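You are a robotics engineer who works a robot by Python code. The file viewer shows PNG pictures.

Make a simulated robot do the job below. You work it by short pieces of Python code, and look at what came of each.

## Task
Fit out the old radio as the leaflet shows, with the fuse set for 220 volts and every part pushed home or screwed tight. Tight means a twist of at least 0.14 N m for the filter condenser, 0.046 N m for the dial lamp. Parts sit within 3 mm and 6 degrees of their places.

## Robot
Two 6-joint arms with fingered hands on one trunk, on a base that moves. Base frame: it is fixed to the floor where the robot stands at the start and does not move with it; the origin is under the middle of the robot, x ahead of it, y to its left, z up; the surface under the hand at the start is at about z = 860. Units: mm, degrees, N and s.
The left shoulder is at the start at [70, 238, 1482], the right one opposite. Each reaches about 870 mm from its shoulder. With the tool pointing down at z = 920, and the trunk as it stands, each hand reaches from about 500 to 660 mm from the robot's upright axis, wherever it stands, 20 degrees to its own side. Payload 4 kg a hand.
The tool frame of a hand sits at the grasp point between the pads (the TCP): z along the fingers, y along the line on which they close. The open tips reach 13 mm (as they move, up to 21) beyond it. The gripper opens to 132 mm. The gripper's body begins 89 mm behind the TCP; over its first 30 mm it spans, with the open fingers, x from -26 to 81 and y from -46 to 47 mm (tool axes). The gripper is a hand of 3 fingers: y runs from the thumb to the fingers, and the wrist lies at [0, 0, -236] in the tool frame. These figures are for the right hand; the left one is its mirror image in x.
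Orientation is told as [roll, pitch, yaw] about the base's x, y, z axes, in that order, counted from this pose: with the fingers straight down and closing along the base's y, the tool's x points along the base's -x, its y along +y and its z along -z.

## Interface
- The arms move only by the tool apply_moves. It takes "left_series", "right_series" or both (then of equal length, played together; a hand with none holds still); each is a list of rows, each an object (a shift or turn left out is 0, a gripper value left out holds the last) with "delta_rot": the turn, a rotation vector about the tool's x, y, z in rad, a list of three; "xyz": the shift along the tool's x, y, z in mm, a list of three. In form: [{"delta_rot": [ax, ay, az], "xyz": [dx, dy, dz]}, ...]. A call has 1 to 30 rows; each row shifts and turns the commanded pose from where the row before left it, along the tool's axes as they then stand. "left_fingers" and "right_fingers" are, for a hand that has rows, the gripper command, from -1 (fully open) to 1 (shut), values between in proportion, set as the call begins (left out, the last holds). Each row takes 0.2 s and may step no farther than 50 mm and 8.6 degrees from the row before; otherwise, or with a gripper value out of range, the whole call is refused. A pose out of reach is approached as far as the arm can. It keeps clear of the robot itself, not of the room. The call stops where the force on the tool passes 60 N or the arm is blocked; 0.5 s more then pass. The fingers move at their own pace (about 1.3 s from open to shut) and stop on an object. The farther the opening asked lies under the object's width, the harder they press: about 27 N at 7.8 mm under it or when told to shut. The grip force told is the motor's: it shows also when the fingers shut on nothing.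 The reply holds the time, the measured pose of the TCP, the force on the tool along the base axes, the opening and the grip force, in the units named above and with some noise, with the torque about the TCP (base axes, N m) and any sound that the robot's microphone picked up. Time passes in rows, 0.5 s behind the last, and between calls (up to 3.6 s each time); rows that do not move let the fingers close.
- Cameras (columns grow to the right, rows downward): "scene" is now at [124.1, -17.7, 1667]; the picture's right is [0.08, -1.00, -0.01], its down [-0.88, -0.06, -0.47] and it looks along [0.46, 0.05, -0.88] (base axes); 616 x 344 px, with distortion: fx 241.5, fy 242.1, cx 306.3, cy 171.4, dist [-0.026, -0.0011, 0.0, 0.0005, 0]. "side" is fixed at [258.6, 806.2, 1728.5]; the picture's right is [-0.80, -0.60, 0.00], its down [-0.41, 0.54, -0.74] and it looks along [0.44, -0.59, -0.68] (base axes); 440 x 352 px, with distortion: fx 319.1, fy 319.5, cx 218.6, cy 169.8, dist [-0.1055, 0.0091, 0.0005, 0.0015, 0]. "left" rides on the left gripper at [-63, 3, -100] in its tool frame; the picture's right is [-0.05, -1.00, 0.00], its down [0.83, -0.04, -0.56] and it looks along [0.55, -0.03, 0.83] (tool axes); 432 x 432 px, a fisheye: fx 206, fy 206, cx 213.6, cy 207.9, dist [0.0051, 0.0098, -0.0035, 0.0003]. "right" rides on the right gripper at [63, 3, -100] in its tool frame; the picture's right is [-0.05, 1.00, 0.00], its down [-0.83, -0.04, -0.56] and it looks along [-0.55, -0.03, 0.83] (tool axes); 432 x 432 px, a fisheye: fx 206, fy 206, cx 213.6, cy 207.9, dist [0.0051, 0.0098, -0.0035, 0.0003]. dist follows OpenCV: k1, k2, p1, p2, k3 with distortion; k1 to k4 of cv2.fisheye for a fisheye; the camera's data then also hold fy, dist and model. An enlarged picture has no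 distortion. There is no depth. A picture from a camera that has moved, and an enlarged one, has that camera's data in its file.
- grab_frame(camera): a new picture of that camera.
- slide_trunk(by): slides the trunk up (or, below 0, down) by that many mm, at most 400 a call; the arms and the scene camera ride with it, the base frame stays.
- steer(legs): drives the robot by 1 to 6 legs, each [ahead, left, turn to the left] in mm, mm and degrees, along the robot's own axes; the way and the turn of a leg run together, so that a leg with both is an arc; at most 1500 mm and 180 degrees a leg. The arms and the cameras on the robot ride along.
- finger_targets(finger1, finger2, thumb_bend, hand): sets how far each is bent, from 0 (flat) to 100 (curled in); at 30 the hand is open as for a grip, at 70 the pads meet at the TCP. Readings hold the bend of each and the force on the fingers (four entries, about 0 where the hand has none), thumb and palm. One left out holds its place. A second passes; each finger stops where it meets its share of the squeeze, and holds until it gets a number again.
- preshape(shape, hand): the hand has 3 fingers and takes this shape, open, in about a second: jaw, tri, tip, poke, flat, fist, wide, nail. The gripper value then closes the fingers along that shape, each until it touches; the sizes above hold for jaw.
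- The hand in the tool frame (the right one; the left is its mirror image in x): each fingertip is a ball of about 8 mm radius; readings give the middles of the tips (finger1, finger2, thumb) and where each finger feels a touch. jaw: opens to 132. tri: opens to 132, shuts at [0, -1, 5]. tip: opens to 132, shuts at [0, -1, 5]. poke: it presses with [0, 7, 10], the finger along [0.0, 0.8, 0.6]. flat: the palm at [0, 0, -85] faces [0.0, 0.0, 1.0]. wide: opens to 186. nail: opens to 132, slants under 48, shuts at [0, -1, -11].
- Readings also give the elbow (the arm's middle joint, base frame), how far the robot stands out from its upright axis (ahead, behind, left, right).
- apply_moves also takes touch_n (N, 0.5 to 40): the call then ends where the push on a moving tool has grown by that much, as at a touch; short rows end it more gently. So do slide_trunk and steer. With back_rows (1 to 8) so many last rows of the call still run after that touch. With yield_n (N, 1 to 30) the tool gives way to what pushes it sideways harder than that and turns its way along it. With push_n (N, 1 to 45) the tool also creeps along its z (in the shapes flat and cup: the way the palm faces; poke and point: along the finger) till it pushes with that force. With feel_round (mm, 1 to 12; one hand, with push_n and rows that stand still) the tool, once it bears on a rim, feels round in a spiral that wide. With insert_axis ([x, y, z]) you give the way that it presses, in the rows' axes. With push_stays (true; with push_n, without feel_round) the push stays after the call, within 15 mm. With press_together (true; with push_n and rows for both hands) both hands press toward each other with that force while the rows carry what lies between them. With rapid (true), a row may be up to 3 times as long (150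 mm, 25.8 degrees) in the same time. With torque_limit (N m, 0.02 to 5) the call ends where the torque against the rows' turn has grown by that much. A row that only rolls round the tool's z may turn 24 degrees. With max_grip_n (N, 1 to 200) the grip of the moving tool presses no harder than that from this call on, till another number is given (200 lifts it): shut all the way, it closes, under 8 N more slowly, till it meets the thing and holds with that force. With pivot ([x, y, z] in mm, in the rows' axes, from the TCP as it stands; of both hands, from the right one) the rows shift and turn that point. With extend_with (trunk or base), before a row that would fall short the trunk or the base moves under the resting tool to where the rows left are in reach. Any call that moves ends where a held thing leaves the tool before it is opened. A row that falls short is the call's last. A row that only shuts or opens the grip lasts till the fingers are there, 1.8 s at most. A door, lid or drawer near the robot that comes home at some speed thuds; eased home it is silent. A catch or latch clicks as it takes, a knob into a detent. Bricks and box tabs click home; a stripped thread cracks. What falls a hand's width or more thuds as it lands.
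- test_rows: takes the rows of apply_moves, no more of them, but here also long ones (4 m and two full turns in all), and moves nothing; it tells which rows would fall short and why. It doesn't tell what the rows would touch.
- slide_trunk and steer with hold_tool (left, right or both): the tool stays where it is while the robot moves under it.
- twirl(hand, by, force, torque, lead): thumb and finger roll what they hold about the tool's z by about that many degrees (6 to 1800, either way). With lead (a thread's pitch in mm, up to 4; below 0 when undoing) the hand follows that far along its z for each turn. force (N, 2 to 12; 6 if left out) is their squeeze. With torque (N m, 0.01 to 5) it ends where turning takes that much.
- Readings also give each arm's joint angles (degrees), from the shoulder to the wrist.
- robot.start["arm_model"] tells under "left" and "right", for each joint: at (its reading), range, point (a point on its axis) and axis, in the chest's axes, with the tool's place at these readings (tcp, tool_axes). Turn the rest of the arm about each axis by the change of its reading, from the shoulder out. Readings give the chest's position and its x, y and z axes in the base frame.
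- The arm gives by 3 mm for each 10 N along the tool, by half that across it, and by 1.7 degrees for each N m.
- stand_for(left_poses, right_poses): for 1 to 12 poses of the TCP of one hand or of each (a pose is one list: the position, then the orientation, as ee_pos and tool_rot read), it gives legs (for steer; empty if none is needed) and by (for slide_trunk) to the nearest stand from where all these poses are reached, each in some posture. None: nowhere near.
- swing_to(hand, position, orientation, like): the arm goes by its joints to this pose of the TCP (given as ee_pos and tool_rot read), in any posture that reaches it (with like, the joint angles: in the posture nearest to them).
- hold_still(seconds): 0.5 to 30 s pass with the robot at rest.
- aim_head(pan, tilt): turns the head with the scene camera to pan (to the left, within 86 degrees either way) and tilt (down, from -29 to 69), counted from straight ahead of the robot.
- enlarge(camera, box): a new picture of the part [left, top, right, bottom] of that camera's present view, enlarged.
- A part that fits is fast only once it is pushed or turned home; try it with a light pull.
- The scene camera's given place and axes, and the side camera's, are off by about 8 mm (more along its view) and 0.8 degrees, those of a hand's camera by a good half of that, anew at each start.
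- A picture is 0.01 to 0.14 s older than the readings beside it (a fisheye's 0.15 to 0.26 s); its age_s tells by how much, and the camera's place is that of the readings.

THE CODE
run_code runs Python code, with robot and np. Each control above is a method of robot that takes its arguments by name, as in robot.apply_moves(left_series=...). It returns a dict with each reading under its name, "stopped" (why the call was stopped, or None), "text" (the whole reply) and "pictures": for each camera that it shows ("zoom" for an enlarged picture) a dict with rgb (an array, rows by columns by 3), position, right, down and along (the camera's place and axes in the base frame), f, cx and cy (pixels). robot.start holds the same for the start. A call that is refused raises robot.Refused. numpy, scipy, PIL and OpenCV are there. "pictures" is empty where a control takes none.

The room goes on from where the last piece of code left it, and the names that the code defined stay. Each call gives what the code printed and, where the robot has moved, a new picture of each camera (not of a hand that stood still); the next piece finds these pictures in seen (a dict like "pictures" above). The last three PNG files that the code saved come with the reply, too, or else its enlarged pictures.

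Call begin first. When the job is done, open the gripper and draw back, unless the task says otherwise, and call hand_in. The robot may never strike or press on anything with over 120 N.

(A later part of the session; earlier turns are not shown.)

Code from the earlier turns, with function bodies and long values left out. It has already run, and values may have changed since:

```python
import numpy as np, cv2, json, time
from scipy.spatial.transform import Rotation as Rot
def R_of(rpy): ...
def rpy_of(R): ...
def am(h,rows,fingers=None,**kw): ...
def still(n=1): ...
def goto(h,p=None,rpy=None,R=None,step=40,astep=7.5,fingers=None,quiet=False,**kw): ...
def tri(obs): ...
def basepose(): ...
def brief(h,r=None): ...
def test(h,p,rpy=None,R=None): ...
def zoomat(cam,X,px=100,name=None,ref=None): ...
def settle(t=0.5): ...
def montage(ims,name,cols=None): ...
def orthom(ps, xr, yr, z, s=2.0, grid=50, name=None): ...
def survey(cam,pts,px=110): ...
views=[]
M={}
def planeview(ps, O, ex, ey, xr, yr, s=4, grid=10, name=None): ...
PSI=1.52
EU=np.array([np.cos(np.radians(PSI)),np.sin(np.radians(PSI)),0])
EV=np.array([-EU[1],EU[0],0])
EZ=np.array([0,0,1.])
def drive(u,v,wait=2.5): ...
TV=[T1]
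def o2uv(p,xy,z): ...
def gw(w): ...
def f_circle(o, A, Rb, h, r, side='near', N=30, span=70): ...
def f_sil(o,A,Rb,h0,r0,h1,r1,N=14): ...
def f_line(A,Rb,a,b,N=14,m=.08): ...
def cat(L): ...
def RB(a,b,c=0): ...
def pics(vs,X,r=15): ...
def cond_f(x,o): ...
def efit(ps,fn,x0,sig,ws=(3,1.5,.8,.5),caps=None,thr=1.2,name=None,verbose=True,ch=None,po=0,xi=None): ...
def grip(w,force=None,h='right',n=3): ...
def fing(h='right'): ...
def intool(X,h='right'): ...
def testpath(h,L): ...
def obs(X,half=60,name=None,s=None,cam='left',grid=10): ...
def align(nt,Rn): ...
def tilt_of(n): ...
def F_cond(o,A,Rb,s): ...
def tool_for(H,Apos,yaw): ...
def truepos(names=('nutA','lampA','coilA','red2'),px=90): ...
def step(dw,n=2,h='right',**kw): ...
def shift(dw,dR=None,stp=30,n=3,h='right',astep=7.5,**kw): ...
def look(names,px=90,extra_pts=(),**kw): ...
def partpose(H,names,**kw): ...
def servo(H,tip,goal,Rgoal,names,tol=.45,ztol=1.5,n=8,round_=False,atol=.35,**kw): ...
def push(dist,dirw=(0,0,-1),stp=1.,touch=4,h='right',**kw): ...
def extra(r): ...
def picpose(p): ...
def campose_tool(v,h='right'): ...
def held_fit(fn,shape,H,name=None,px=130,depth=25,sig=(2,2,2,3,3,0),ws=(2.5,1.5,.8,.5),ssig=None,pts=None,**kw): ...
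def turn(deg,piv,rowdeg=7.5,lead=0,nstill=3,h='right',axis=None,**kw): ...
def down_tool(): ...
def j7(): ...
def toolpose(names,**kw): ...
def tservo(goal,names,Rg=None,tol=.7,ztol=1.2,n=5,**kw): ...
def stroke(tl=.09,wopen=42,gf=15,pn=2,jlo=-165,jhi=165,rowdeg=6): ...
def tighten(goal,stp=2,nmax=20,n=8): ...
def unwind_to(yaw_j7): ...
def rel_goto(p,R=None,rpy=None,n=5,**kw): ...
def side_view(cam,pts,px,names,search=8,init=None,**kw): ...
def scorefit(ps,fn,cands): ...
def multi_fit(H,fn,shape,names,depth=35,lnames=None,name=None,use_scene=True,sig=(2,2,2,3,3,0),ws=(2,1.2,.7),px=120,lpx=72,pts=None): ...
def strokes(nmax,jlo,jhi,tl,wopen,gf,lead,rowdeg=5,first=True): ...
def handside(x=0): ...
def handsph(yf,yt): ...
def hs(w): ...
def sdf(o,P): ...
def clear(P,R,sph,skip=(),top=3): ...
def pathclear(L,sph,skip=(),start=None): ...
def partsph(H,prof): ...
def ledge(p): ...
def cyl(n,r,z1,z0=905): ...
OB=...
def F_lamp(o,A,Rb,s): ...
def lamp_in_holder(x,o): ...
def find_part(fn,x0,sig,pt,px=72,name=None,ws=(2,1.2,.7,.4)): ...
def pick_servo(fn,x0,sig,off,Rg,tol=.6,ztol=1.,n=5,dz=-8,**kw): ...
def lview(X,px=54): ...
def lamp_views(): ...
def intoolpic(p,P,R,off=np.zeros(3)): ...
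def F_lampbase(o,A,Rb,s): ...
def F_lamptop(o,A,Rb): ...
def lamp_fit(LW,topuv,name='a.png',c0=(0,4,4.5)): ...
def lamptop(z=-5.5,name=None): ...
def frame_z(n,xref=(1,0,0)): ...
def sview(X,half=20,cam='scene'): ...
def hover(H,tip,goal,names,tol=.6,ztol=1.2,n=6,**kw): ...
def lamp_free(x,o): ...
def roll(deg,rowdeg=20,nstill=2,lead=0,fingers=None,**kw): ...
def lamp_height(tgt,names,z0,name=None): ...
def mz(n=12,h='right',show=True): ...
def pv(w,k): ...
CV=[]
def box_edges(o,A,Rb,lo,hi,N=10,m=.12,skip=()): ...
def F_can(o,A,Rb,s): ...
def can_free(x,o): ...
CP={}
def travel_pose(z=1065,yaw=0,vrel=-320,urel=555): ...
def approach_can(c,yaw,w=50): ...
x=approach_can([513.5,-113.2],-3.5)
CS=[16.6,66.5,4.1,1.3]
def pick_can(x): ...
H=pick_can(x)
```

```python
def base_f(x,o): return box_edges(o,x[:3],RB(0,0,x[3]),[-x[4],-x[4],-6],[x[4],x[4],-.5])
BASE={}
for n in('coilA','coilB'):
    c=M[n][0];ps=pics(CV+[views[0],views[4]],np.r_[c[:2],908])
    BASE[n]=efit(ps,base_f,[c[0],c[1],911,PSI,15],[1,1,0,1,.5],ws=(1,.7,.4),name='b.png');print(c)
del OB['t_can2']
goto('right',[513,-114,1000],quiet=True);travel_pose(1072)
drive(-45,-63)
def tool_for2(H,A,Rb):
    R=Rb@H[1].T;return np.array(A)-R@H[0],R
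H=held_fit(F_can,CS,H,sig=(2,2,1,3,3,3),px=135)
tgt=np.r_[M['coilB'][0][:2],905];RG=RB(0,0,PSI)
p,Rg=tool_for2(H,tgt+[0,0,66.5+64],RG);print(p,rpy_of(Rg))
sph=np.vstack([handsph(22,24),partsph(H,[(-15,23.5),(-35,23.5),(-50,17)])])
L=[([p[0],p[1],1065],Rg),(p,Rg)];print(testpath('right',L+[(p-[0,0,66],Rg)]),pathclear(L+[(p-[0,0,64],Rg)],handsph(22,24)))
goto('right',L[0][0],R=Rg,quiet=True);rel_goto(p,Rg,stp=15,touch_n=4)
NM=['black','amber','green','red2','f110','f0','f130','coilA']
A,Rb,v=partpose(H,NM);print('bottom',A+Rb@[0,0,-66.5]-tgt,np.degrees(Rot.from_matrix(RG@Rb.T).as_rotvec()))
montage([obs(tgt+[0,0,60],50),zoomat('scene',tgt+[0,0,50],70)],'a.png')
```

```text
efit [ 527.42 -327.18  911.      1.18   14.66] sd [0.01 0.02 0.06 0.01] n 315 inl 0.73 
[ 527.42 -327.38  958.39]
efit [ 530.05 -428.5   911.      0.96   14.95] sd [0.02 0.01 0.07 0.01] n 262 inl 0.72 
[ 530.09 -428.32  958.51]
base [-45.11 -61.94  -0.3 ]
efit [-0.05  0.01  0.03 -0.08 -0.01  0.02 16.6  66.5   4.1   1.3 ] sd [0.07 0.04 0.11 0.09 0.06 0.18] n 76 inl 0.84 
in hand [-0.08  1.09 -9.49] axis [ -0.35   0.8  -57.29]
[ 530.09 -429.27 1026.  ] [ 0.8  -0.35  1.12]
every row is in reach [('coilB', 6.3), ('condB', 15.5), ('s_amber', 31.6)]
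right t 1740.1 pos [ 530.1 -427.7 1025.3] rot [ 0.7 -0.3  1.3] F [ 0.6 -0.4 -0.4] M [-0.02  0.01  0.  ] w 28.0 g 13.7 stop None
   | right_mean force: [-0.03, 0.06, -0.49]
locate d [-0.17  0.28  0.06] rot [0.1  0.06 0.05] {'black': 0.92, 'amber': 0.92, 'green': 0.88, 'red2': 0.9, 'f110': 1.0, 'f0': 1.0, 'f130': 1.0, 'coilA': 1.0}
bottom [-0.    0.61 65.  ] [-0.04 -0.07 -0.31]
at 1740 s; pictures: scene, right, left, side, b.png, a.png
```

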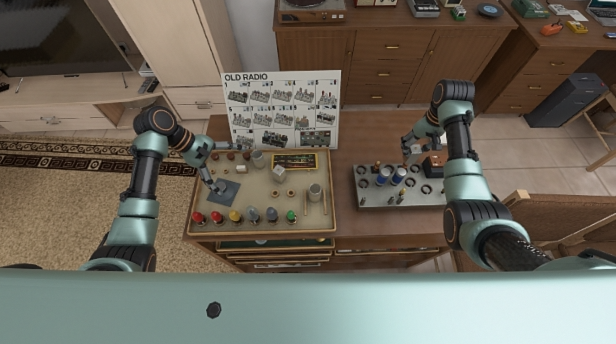

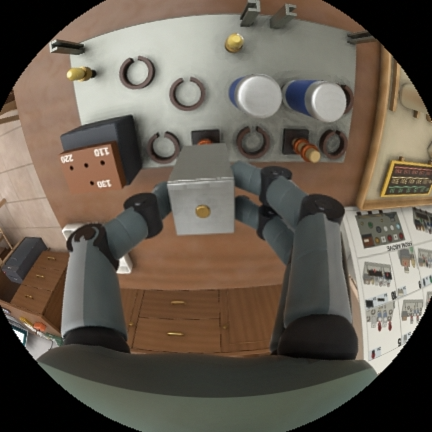

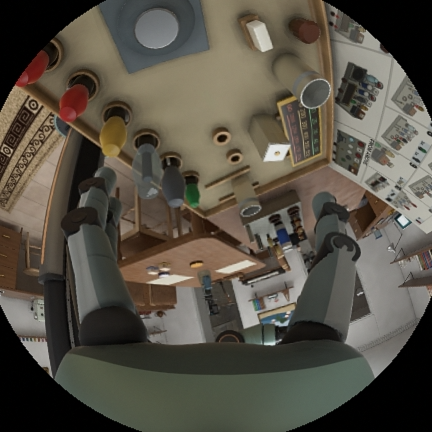

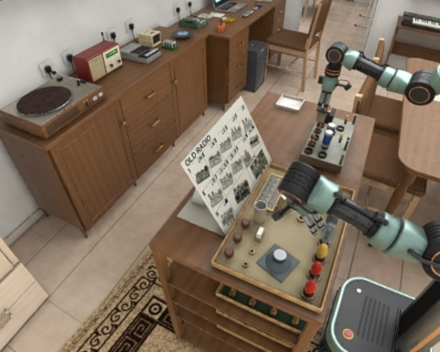

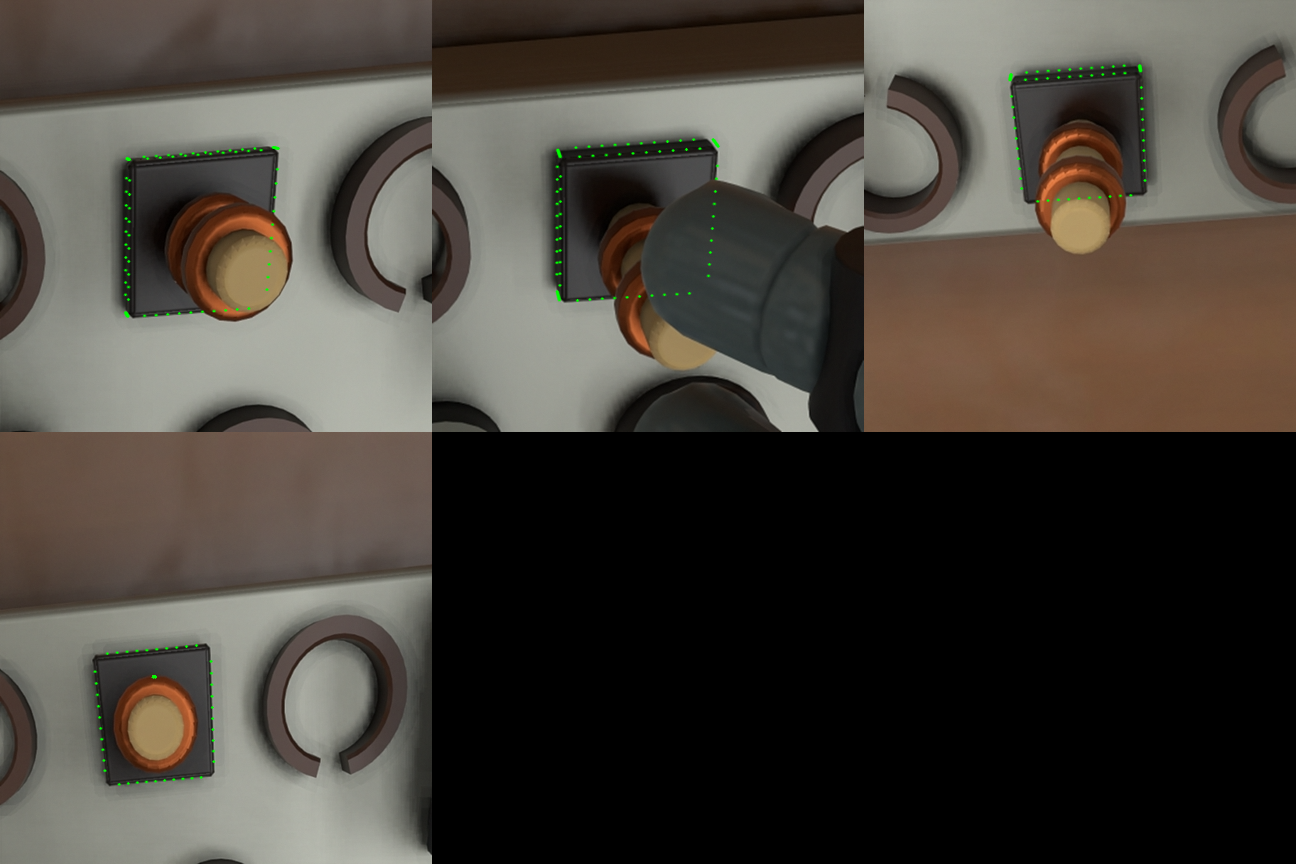

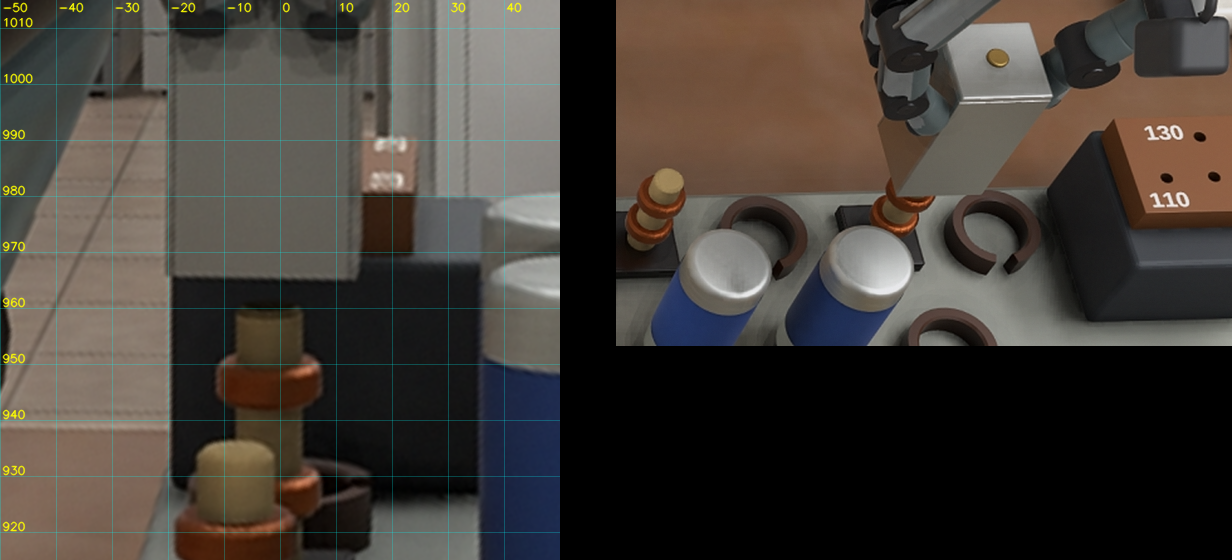

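```python
r=shift([0,-.4,-56],stp=7,n=5,touch_n=3);brief('right');extra(r)
hover(H,[0,0,-66.5],tgt+[0,0,8.5],NM)
push(12,stp=.8,touch=4)
H=held_fit(F_can,CS,H,sig=(2,2,1,3,3,3),px=135)
A,Rb,v=partpose(H,NM);print('bottom',A+Rb@[0,0,-66.5]-tgt,np.degrees(Rot.from_matrix(RG@Rb.T).as_rotvec()))
montage([obs(tgt+[0,0,15],30,grid=5),zoomat('scene',tgt+[0,0,20],60)],'a.png')
```

```text
right t 1743.5 pos [ 529.  -428.3  971.7] rot [ 0.7 -0.3  1.3] F [-0.1  0.1 -1.2] M [0.01 0.02 0.03] w 28.2 g 13.6 stop None
   | right_mean force: [0.23, -0.22, -0.75]
 hover err [ 0.63 -1.44 -2.77] tilt [ 0.06 -0.02]
 hover err [ 0.1  -0.78 -0.48] tilt [ 0.07 -0.02]
 hover err [-0.19  0.42  0.21] tilt [ 0.06 -0.01]
right t 1749.0 pos [ 529.5 -429.3  963.1] rot [ 0.9 -0.2  1.3] F [-2.6  1.6  0. ] M [0.04 0.04 0.03] w 28.1 g 13.8 stop stopped in row 10 (right hand): the force on the tool changed by as much as was asked; the commanded pose now lies on the row's line, as far along as the tool got
   | heard: snap / stopped in row 10 (right hand): the force on the tool changed by as much as was asked; the commanded pose now lies on the row's line, as far along as the tool got
efit [ 0.12  0.65 -0.28 -0.17  0.51 -0.07 16.6  66.5   4.1   1.3 ] sd [0.07 0.04 0.11 0.1  0.06 0.2 ] n 77 inl 0.88 
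in hand [ 0.04  1.74 -9.77] axis [ -0.86   0.97 -57.29]
locate d [ 0.4  -0.23  0.1 ] rot [-0.02  0.07  0.  ] {'black': 0.88, 'amber': 0.81, 'green': 0.92, 'red2': 0.33, 'f110': 1.0, 'f0': 1.0, 'f130': 1.0, 'coilA': 1.0}
bottom [-0.76  0.04  2.49] [ 0.09 -0.61 -0.26]
at 1749 s; pictures: scene, right, side, a.png
```

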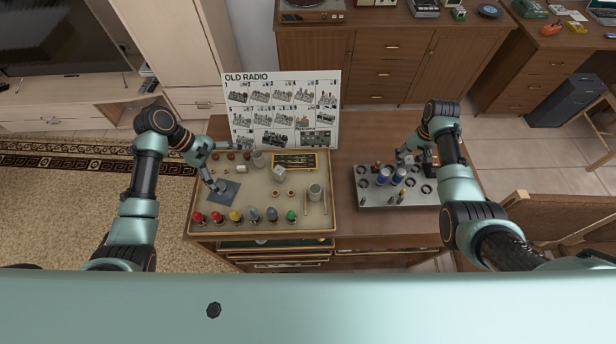

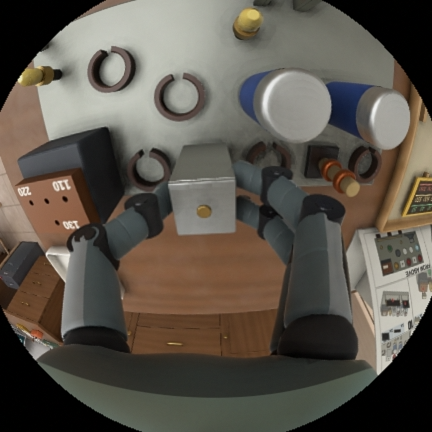

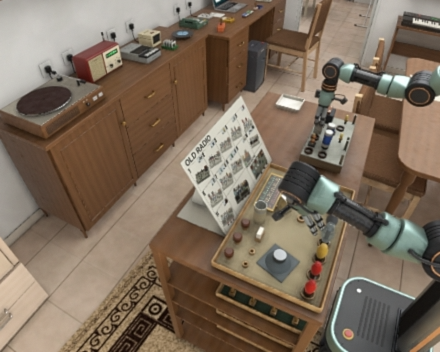

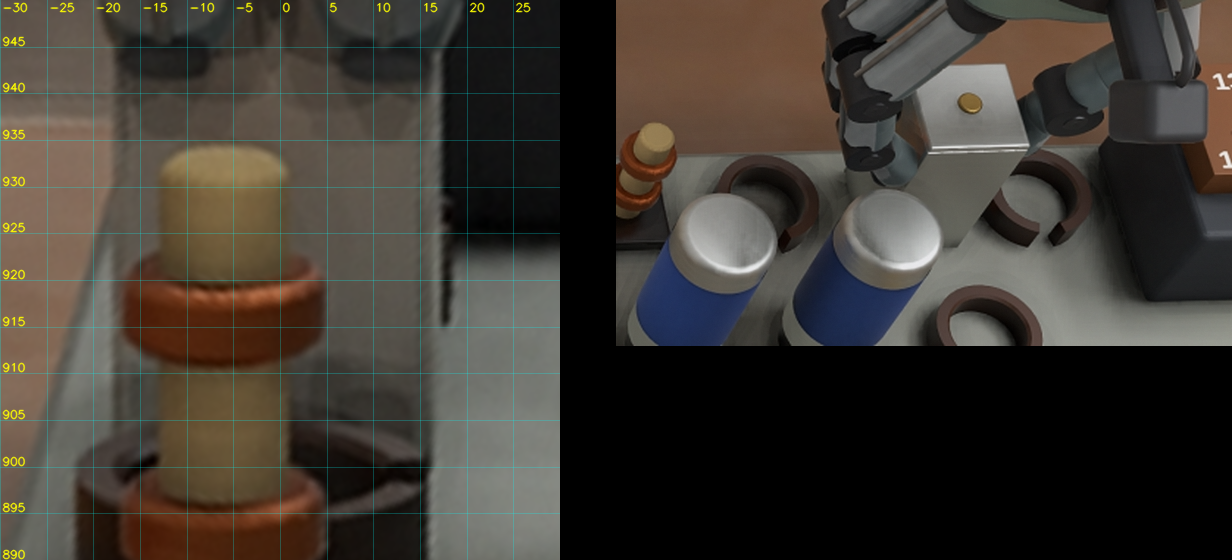

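```python
def state(H,fn,shape,L,tgt,NM,**kw):
    H=held_fit(fn,shape,H,verbose=False,**kw);A,Rb,v=partpose(H,NM,verbose=False);print(' bottom',(A+Rb@[0,0,-L]-tgt).round(2),'tilt',(Rb[:2,2]*57.3).round(2),'yaw',round(np.degrees(np.arctan2(Rb[1,0],Rb[0,0])),1));return H
push(8,stp=.6,touch=10);settle(.5);brief('right')
H=state(H,F_can,CS,66.5,tgt,NM,sig=(2,2,1,3,3,3),px=135)
shift([0,0,2.5],stp=1,n=3);brief('right')
push(4,dirw=(0,0,1),stp=.5,touch=4)
H=state(H,F_can,CS,66.5,tgt,NM,sig=(2,2,1,3,3,3),px=135,name='a.png')
```

```text
right t 1752.2 pos [ 528.7 -427.6  961.8] rot [ 1.  -0.5  1.3] F [-1.5  1.5  1. ] M [0.01 0.02 0.03] w 30.9 g 14.2 stop stopped in row 13 (right hand): the force on the tool changed by as much as was asked; the commanded pose now lies on the row's line, as far along as the tool got
   | stopped in row 13 (right hand): the force on the tool changed by as much as was asked; the commanded pose now lies on the row's line, as far along as the tool got
right t 1752.7 pos [ 528.8 -427.6  961.7] rot [ 0.9 -0.5  1.3] F [-2.7  1.7  1.8] M [ 0.05 -0.02 -0.04] w 30.9 g 14.0 stop None
in hand [ -0.21   1.58 -10.35] axis [ -0.58   0.97 -57.29]
 bottom [0.04 0.15 2.27] tilt [ 0.04 -0.03] yaw 1.8
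right t 1754.0 pos [ 528.7 -427.5  962.1] rot [ 0.9 -0.5  1.2] F [-1.9 -0.4 -2.6] M [ 0.01  0.02 -0.03] w 30.9 g 13.8 stop None
right t 1755.6 pos [ 528.7 -427.6  962.2] rot [ 0.9 -0.5  1.3] F [-1.7  1.9 -3.6] M [ 0.04  0.02 -0.03] w 30.6 g 13.4 stop stopped in row 5 (right hand): the force on the tool changed by as much as was asked; the commanded pose now lies on the row's line, as far along as the tool got
   | stopped in row 5 (right hand): the force on the tool changed by as much as was asked; the commanded pose now lies on the row's line, as far along as the tool got
in hand [ -0.14   1.57 -10.08] axis [ -1.17   1.04 -57.28]
 bottom [-0.77  0.08  2.53] tilt [0.57 0.08] yaw 1.8
at 1756 s; pictures: scene, side, a.png
```

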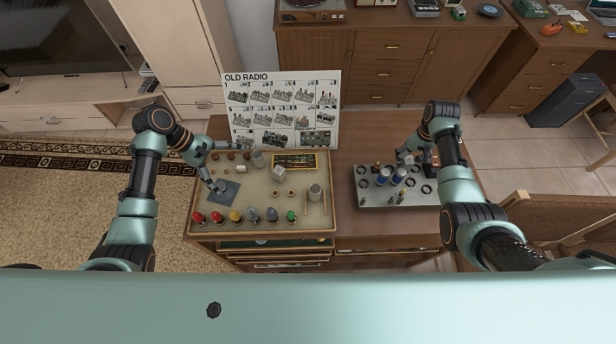

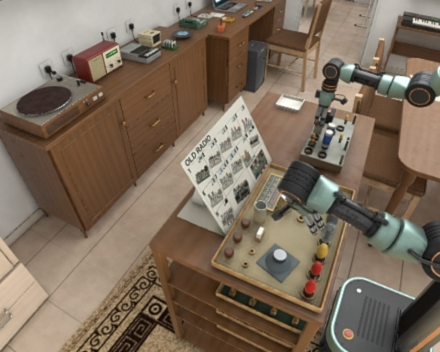

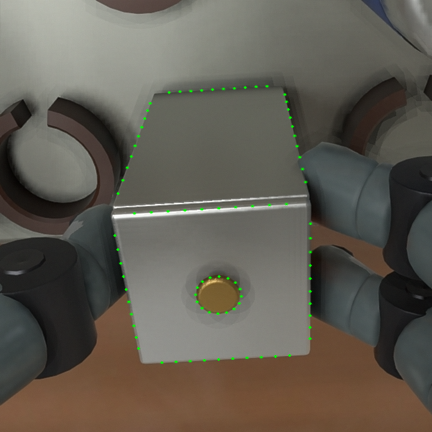

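```python
CS=[16.6,68.3,4.1,1.3];LC=68.3
step([0,0,-.8]);grip(46,n=4);shift([0,0,45],stp=10,n=1,touch_n=4)
OB['coilB']=('box',530.1,-428.3,16.7,16.7,PSI,905,975)
goto('right',[560,-420,1025],[0,0,-90],quiet=True);goto('right',[575,-400,1010],[0,0,-180],quiet=True);settle(1)
v,d=look(['red1','red2','amber','f110','f0','f130','coilA'],extra_pts=[tgt+[16,0,10]])
planeview(v,tgt+EU*16.6,EV,EZ,(-40,40),(-15,45),8,5,'b.png')
goto('right',[550,-380,1050],[0,0,-90],quiet=True);travel_pose()
drive(-45,330)
x=approach_can([513.4,25.2],-31.3)
```

```text
locate d [-1.28 -0.24  0.15] rot [-0.04 -0.05  0.08] {'red1': 0.75, 'red2': 0.88, 'amber': 0.25, 'f130': 1.0, 'coilA': 0.31}
base [-40.88 334.91   0.  ]
every row is in reach [('t_can1', 7.9), ('t_sh1', 24.9), ('t_dial', 33.3)]
right t 1783.0 pos [514.1  28.  956. ] rot [  0.1   0.3 -31.2] F [ 0.5 -0.4  0.5] M [-0.01 -0.01 -0.01] w 48.6 g 0.1 stop None
   | right_mean force: [-0.05, 0.04, -0.4]
efit [514.39  24.63 930.8    0.     0.   -32.22  16.6   68.3    4.1    1.3 ] sd [0.05 0.05 0.14 0.16] n 86 inl 0.71 
efit [514.49  24.58 930.55   0.     0.   -32.23  16.6   68.3    4.1    1.3 ] sd [0.04 0.04 0.11 0.13] n 86 inl 0.8 
 pick err [ 1.03 -2.53 -2.37] [-0.3 -0.  -1.1]
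efit [514.58  24.37 932.83   0.     0.   -32.33  16.6   68.3    4.1    1.3 ] sd [0.04 0.04 0.11 0.12] n 86 inl 0.85 
 pick err [-0.08  0.23 -0.32] [0.2 0.1 0.2]
at 1784 s; pictures: scene, right, left, side, b.png, a.png
```

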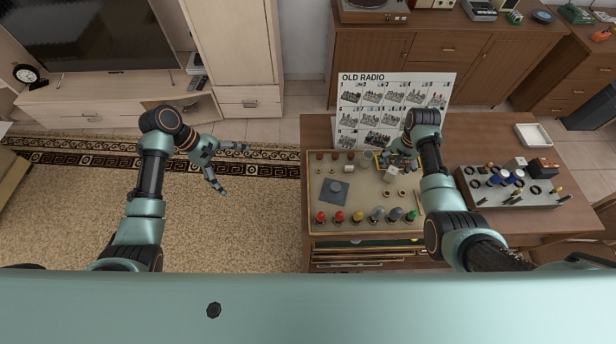

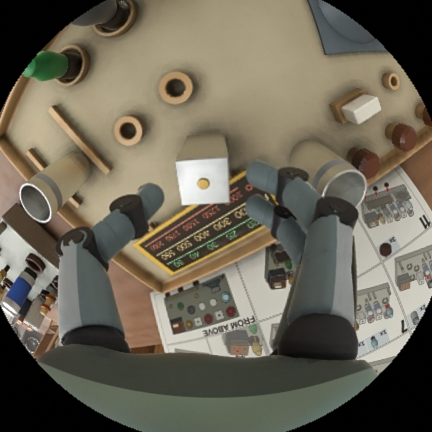

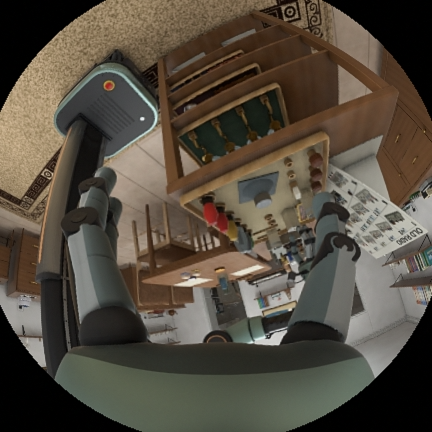

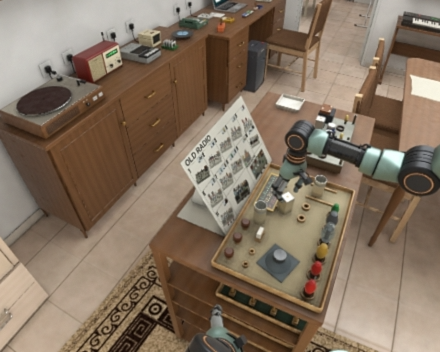

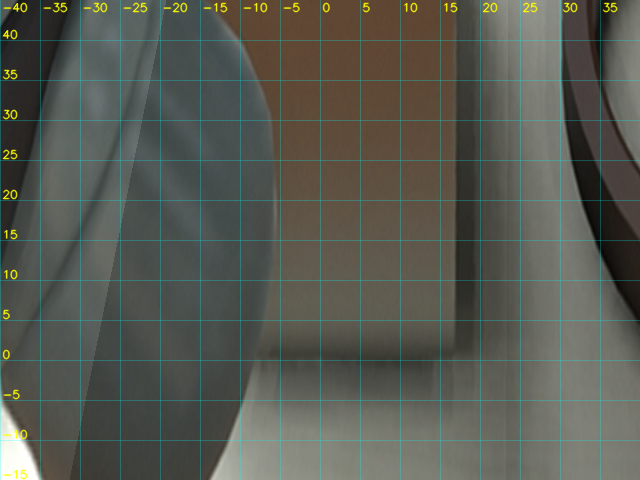

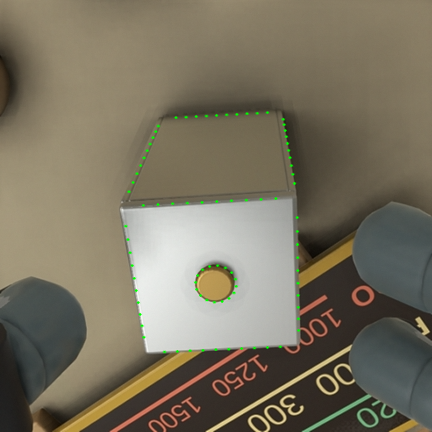

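```python
H=pick_can(x)
del OB['t_can1']
goto('right',[514,25,1000],quiet=True);travel_pose(1072,vrel=-280)
drive(-45,-63)
H=held_fit(F_can,CS,H,sig=(2,2,1,3,3,3),px=135)
tgt=np.r_[527.42,-327.3,905];RG=RB(0,0,PSI)
p,Rg=tool_for2(H,tgt+[0,0,LC+64],RG);print(p,rpy_of(Rg))
L=[([p[0],p[1],1065],Rg),(p,Rg)];t=testpath('right',L+[(p-[0,0,66],Rg)]);print(t,pathclear(L+[(p-[0,0,64],Rg)],handsph(22,24)))
assert 'every' in t
goto('right',L[0][0],R=Rg,quiet=True);rel_goto(p,Rg,stp=15,touch_n=4)
NM=['black','red1','green','red2','blue','amber']
A,Rb,v=partpose(H,NM);print('bottom',A+Rb@[0,0,-LC]-tgt,np.degrees(Rot.from_matrix(RG@Rb.T).as_rotvec()))
montage([obs(tgt+[0,0,60],50),zoomat('scene',tgt+[0,0,50],70)],'b.png')
```

```text
efit [516.23  24.84 932.59   0.     0.   -31.99  16.6   68.3    4.1    1.3 ] sd [0.04 0.04 0.1  0.13] n 86 inl 0.77 
 pick err [-0.23  0.82 -0.26] [0.2 0.2 0. ]
efit [515.21  25.49 932.59   0.     0.   -31.82  16.6   68.3    4.1    1.3 ] sd [0.04 0.04 0.09 0.12] n 86 inl 0.81 
 pick err [-0.34  0.53  0.07] [-0.2  0.1  0. ]
right t 1791.4 pos [513.9  24.7 921.8] rot [  0.2   0.1 -32.4] F [-0.8  0.5 -0.4] M [-0.02 -0.01  0.01] w 29.5 g 14.4 stop None
tip w 29.5 bend [62.0, 62.0, 61.0] tips [[12.1, 22.1, 5.2], [-12.2, 21.9, 4.8], [1.0, -23.3, 3.9]] ff [6.4, 7.2, 0.0, 0.0, 13.3, 0.0] g 14.4
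right t 1792.9 pos [515.1  24.9 937.6] rot [  0.2   0.1 -32.4] F [ 0.9  0.5 -0.4] M [-0.01  0.05 -0.01] w 29.5 g 14.1 stop None
   | right_mean force: [-0.33, 0.09, -0.15]
efit [ 0.25  0.38 -0.37  0.43  1.08  0.11 16.6  68.3   4.1   1.3 ] sd [0.09 0.06 0.14 0.11 0.06 0.2 ] n 71 inl 0.77 
in hand [ 0.25  0.38 -9.37] axis [ -1.08  -0.43 -57.29]
[[-57.29   0.1   -1.08]
 [  0.11  57.3   -0.43]
 [  1.08  -0.43 -57.29]]
base [-47.62 -59.04   0.  ]
efit [ 1.21  0.43 -0.72 -1.37 -1.82 -0.34 16.6  68.3   4.1   1.3 ] sd [0.08 0.04 0.12 0.09 0.06 0.17] n 77 inl 0.86 
in hand [  1.47   0.81 -10.09] axis [  0.74   0.94 -57.29]
[ 528.77 -327.9  1027.18] [0.94 0.74 1.78]
every row is in reach [('coilA', 6.0), ('condA', 27.0), ('condB', 31.8)]
right t 1804.6 pos [ 529.1 -327.5 1029.2] rot [1.  0.8 1.9] F [ 1.1  0.4 -1. ] M [0.   0.01 0.  ] w 29.0 g 14.2 stop None
   | right_mean force: [-0.12, -0.06, -0.48]
locate d [ 0.71 -1.35 -1.04] rot [0.01 0.09 0.06] {'black': 0.62, 'red1': 0.92, 'green': 0.88, 'red2': 0.85, 'blue': 0.85, 'amber': 0.5}
bottom [ 1.09 -1.41 65.49] [-0.18  0.   -0.26]
at 1805 s; pictures: scene, right, left, side, a.png, b.png
```

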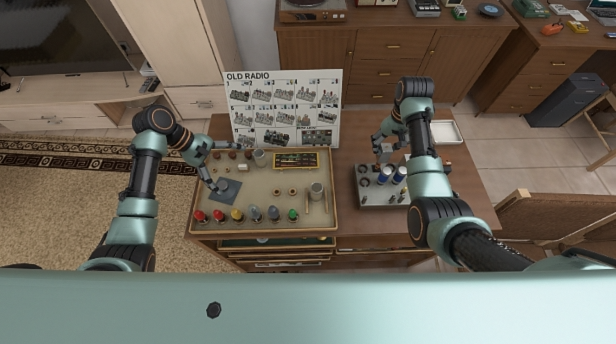

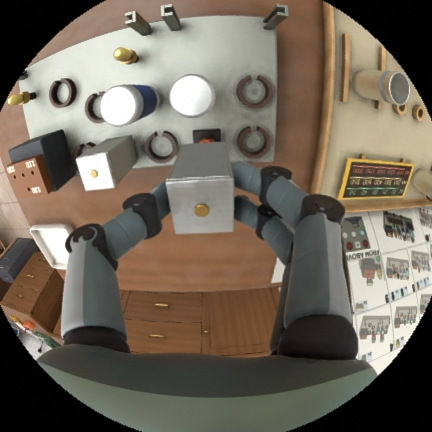

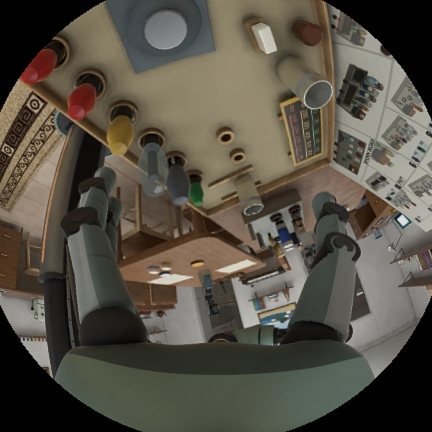

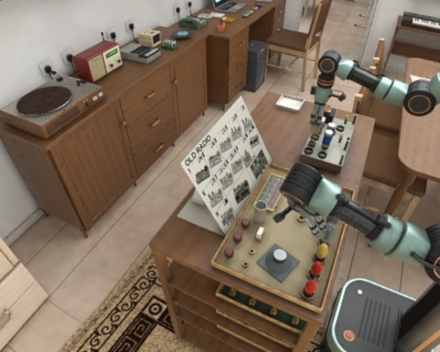

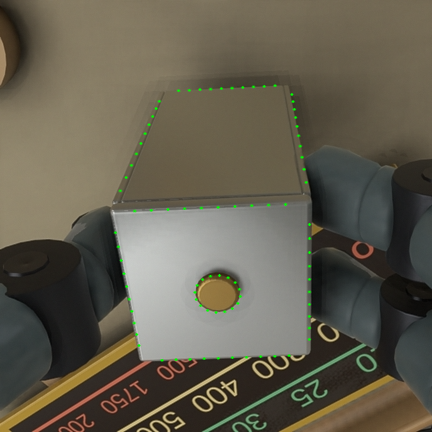

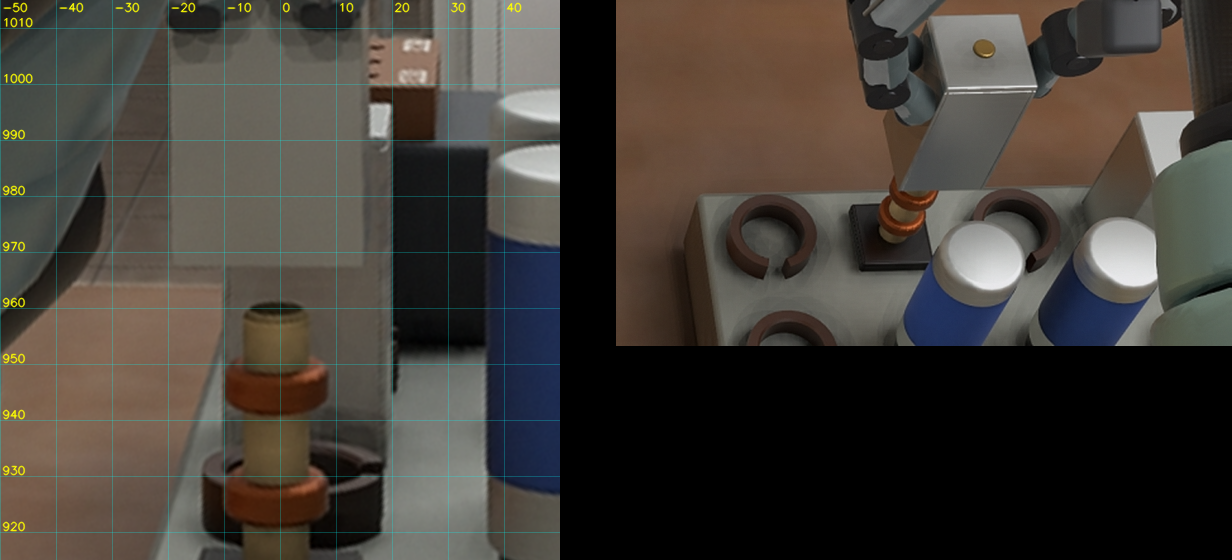

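```python
r=shift([-1.3,1.2,-56],stp=7,n=5,touch_n=3);brief('right');extra(r)
H=held_fit(F_can,CS,H,sig=(2,2,1,3,3,3),px=135)
hover(H,[0,0,-LC],tgt+[-.3,0,8.5],NM)
r=push(12,stp=.8,touch=5)
H=state(H,F_can,CS,LC,tgt,NM,sig=(2,2,1,3,3,3),px=135)
montage([obs(tgt+[0,0,15],30,grid=5),zoomat('scene',tgt+[0,0,20],60)],'a.png')
```

```text
right t 1808.0 pos [ 528.2 -327.9  972.3] rot [1.  0.8 1.9] F [0.  0.3 0.1] M [0.   0.01 0.01] w 29.0 g 13.9 stop None
   | right_mean force: [0.16, 0.03, -0.54]
efit [-0.21 -0.17 -0.2   0.37  0.78  0.15 16.6  68.3   4.1   1.3 ] sd [0.08 0.04 0.12 0.1  0.06 0.18] n 78 inl 0.82 
in hand [  1.26   0.63 -10.29] axis [ -0.04   0.56 -57.3 ]
 hover err [ 1.3   0.79 -2.41] tilt [ 0.83 -0.56]
 hover err [-0.11  0.25 -0.28] tilt [ 0.85 -0.51]
right t 1813.0 pos [ 528.  -326.1  962.8] rot [0.9 0.6 1.9] F [-0.5  1.6  1.3] M [-0.04 -0.01 -0.01] w 29.3 g 13.2 stop stopped in row 15 (right hand): the force on the tool changed by as much as was asked; the commanded pose now lies on the row's line, as far along as the tool got
   | heard: snap / stopped in row 15 (right hand): the force on the tool changed by as much as was asked; the commanded pose now lies on the row's line, as far along as the tool got
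in hand [  1.57   0.94 -10.46] axis [  0.52   1.12 -57.29]
 bottom [-0.26  0.02  0.43] tilt [0.2  0.07] yaw 1.9
at 1813 s; pictures: scene, right, side, a.png
```

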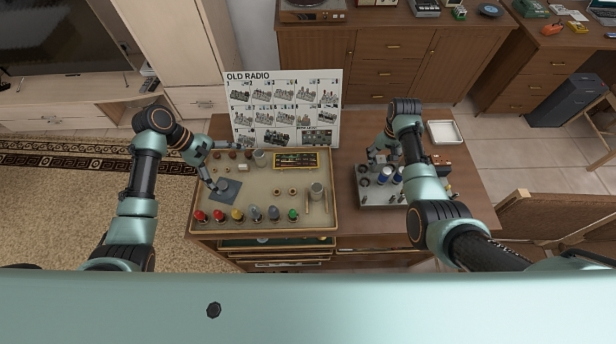

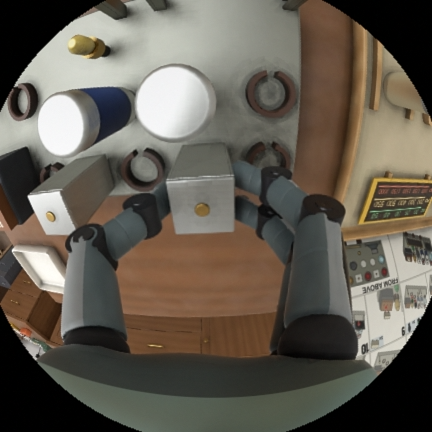

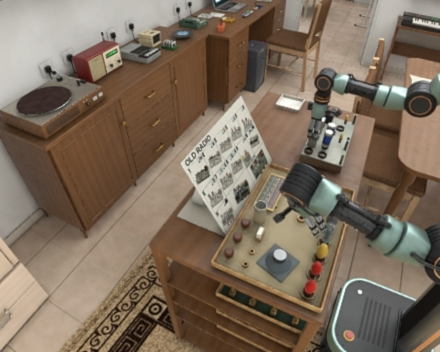

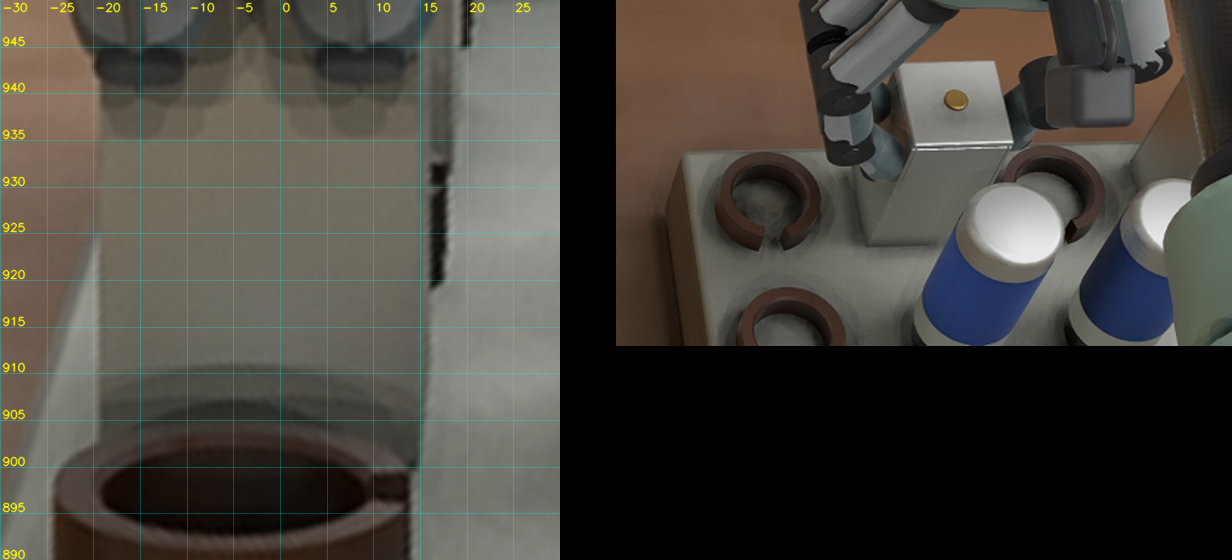

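```python
push(6,dirw=(0,0,1),stp=.6,touch=5)
step([0,0,-.8]);grip(46,n=4);shift([0,0,45],stp=10,n=1,touch_n=4)
OB['coilA']=('box',527.4,-327.3,16.7,16.7,PSI,905,975)
travel_pose();grip(70,n=1)
drive(-150,560)
VP=[[355-i*1.3,vv,z] for i,vv in enumerate([-22,40,102,164,226,288]) for z in (885,930)]
VV=[]
for p,rpy in [([385,250,1050],[0,0,0]),([385,190,1050],[0,0,-90]),([380,260,1040],[0,0,-180])]:
    t=test('right',p,rpy);print(t)
    if 'every' in t:
        goto('right',p,rpy,quiet=True);settle(1.5);VV.append(survey('right',VP[4:],80))
montage([orthom(v,[300,400],[70,330],880,s=4,grid=20) for v in VV],'a.png',1)
montage([obs([348,288,910],55),obs([350,226,910],55,cam='scene')],'b.png')
```

```text
right t 1814.6 pos [ 528.  -326.3  963.2] rot [1.  0.8 1.8] F [-2.2  1.9 -2.7] M [ 0.01 -0.03 -0.01] w 29.4 g 13.9 stop stopped in row 5 (right hand): the force on the tool changed by as much as was asked; the commanded pose now lies on the row's line, as far along as the tool got
   | stopped in row 5 (right hand): the force on the tool changed by as much as was asked; the commanded pose now lies on the row's line, as far along as the tool got
base [-144.49  550.22   -0.8 ]
every row is in reach
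every row is in reach
every row is in reach
at 1840 s; pictures: scene, right, left, side, a.png, b.png
```

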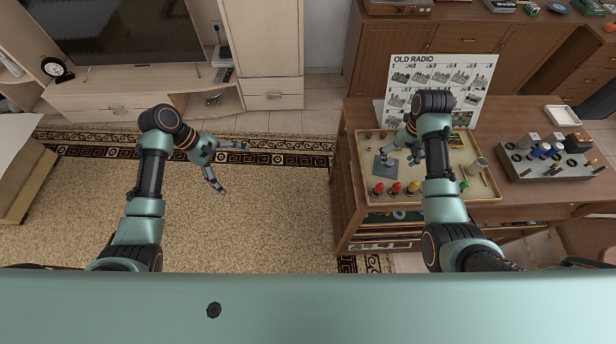

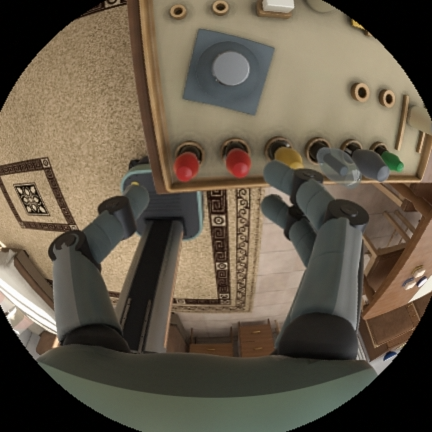

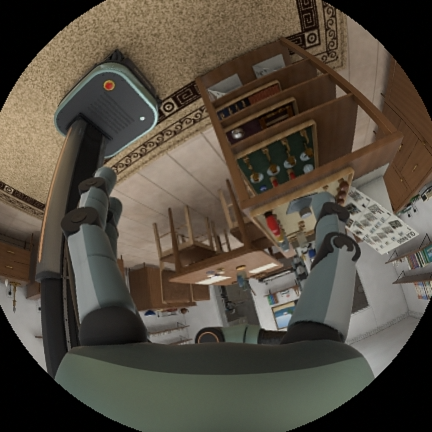

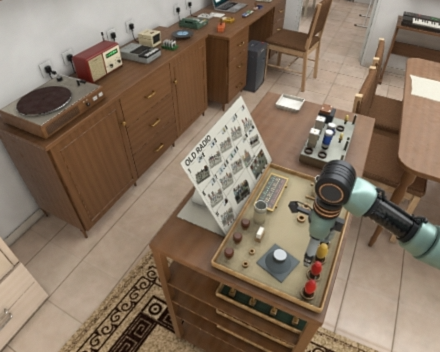

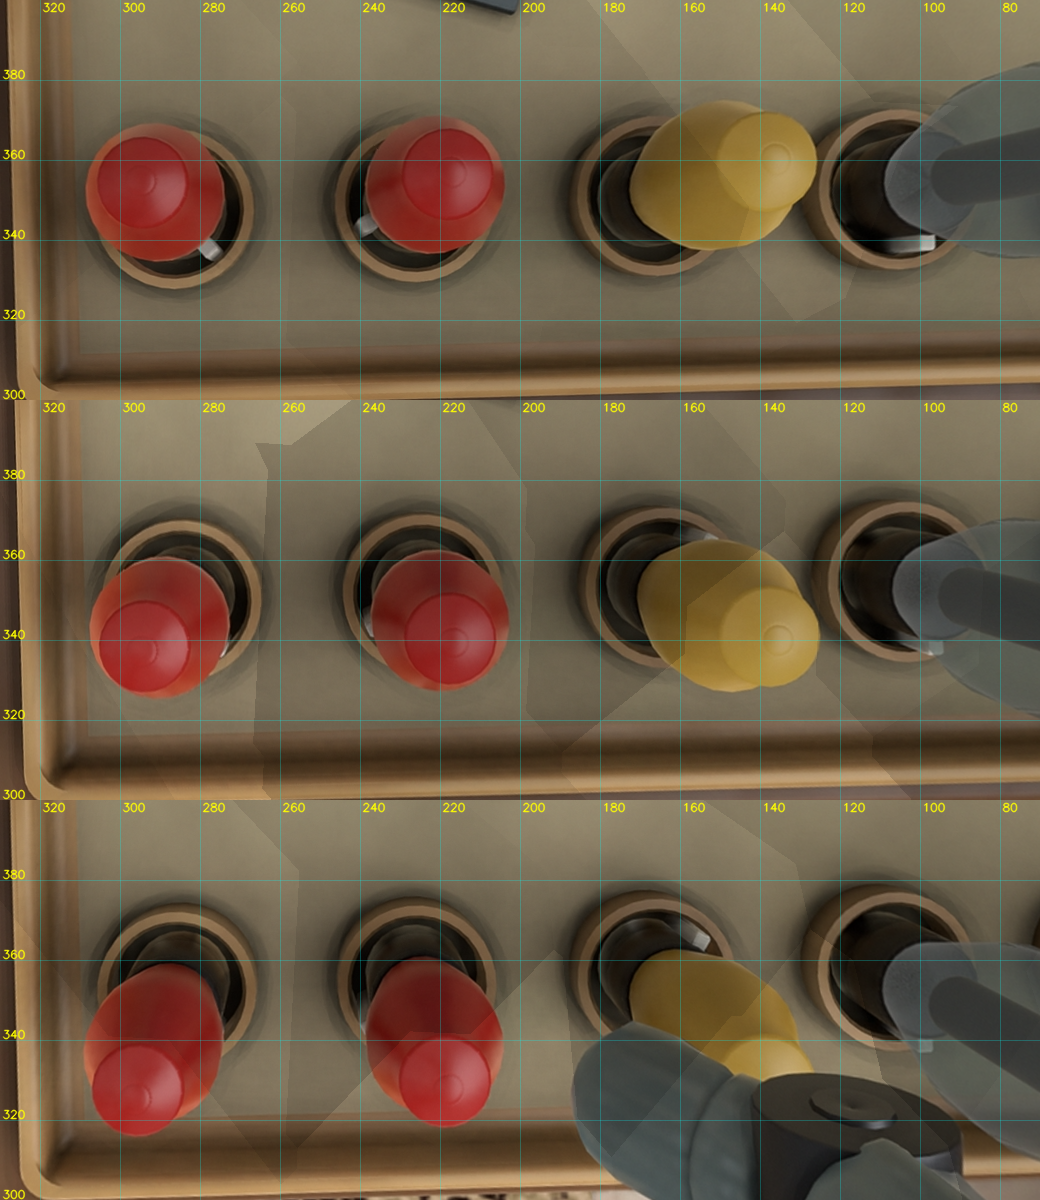

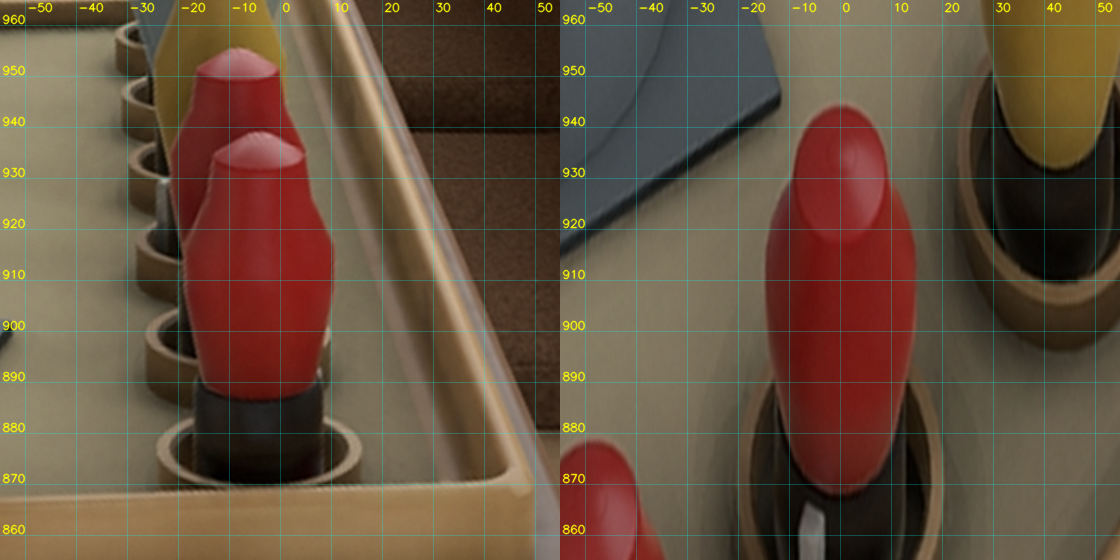

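```python
def f_prof(o,A,Rb,hs_,rs,N=8,m=.1):
    L=[]
    for i in range(len(hs_)-1):
        h0,h1,r0,r1=hs_[i],hs_[i+1],rs[i],rs[i+1]
        a=lambda s:(-(h0+(h1-h0)*s),r0+(r1-r0)*s)
        L.append(f_sil(o,A,Rb,*a(m),*a(1-m),N=N))
    return cat(L)
def hidden(o,P,A,Rb,prof,eps=.35):
    """points hidden behind the body of revolution prof=(hs,rs)"""
    t=np.linspace(.01,1,50)[None,:,None]*80;d=o-P;d/=np.linalg.norm(d,axis=1)[:,None]
    Q=((P[:,None]+d[:,None]*t)-A)@Rb;r=np.interp(-Q[...,2],prof[0],prof[1],left=-1,right=-1)
    return (np.hypot(Q[...,0],Q[...,1])<r-eps).any(1)
def cull(o,PT,mask):
    P,T=PT;P=P.copy();P[mask]=o+np.array([.3,.2,1e4]);return P,T
def F_valve(o,A,Rb,s,rib=True,cull_=True):
    # s: h1..h5, r1..r5, rb, L ; rib: half width, outer radius, top depth
    h=s[0:5];r=s[5:10];rb,L=s[10:12];w,ro,ht=s[12:15]
    F=[f_circle(o,A,Rb,-h[0],r[0],'all',N=28),f_prof(o,A,Rb,h,r),f_sil(o,A,Rb,-h[4]-1,rb,-L+1,rb,N=8),f_circle(o,A,Rb,-h[4],r[4],N=14,span=60),f_circle(o,A,Rb,-L,rb,N=16,span=70)]
    if rib: F.append(box_edges(o,A,Rb,[rb,-w,-L],[ro,w,-ht],N=8,skip=[(2,0,0),(2,0,1),(1,0,0),(1,0,1)]))
    PT=cat(F)
    return PT
def valve_prof(s): return (np.r_[0,s[0:5],s[4]+.01,s[11]],np.r_[2,s[5:10],s[10],s[10]])
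def vis_valve(o,A,Rb,s):
    PT=F_valve(o,A,Rb,s);return cull(o,PT,hidden(o,PT[0],A,Rb,valve_prof(s)))
vl=survey('left',[[350,288,905]],60)
# tops by triangulation
for n,xy in dict(r1=[(354.3,294.3),(338,294.3),(325.7,295.7)],r2=[(356.5,218.2),(340.2,217.8),(328.5,219)],amb=[(360,137),(340.5,137),None]).items():
    print(n,tri([(v[0],o2uv(v[0],q,880)) for v,q in zip(VV,xy) if q]))
montage(pics(VV,[350,288,905])+pics(VV,[351,226,905]),'a.png',3)
```

```text
r1 (array([348.54, 286.65, 930.83]), array([0.64, 0.67, 0.05]))
r2 (array([350.37, 224.75, 930.14]), array([0.64, 0.96, 0.32]))
amb (array([352.19, 162.17, 938.33]), array([0.67, 0.67]))
at 1840 s; pictures: a.png
```

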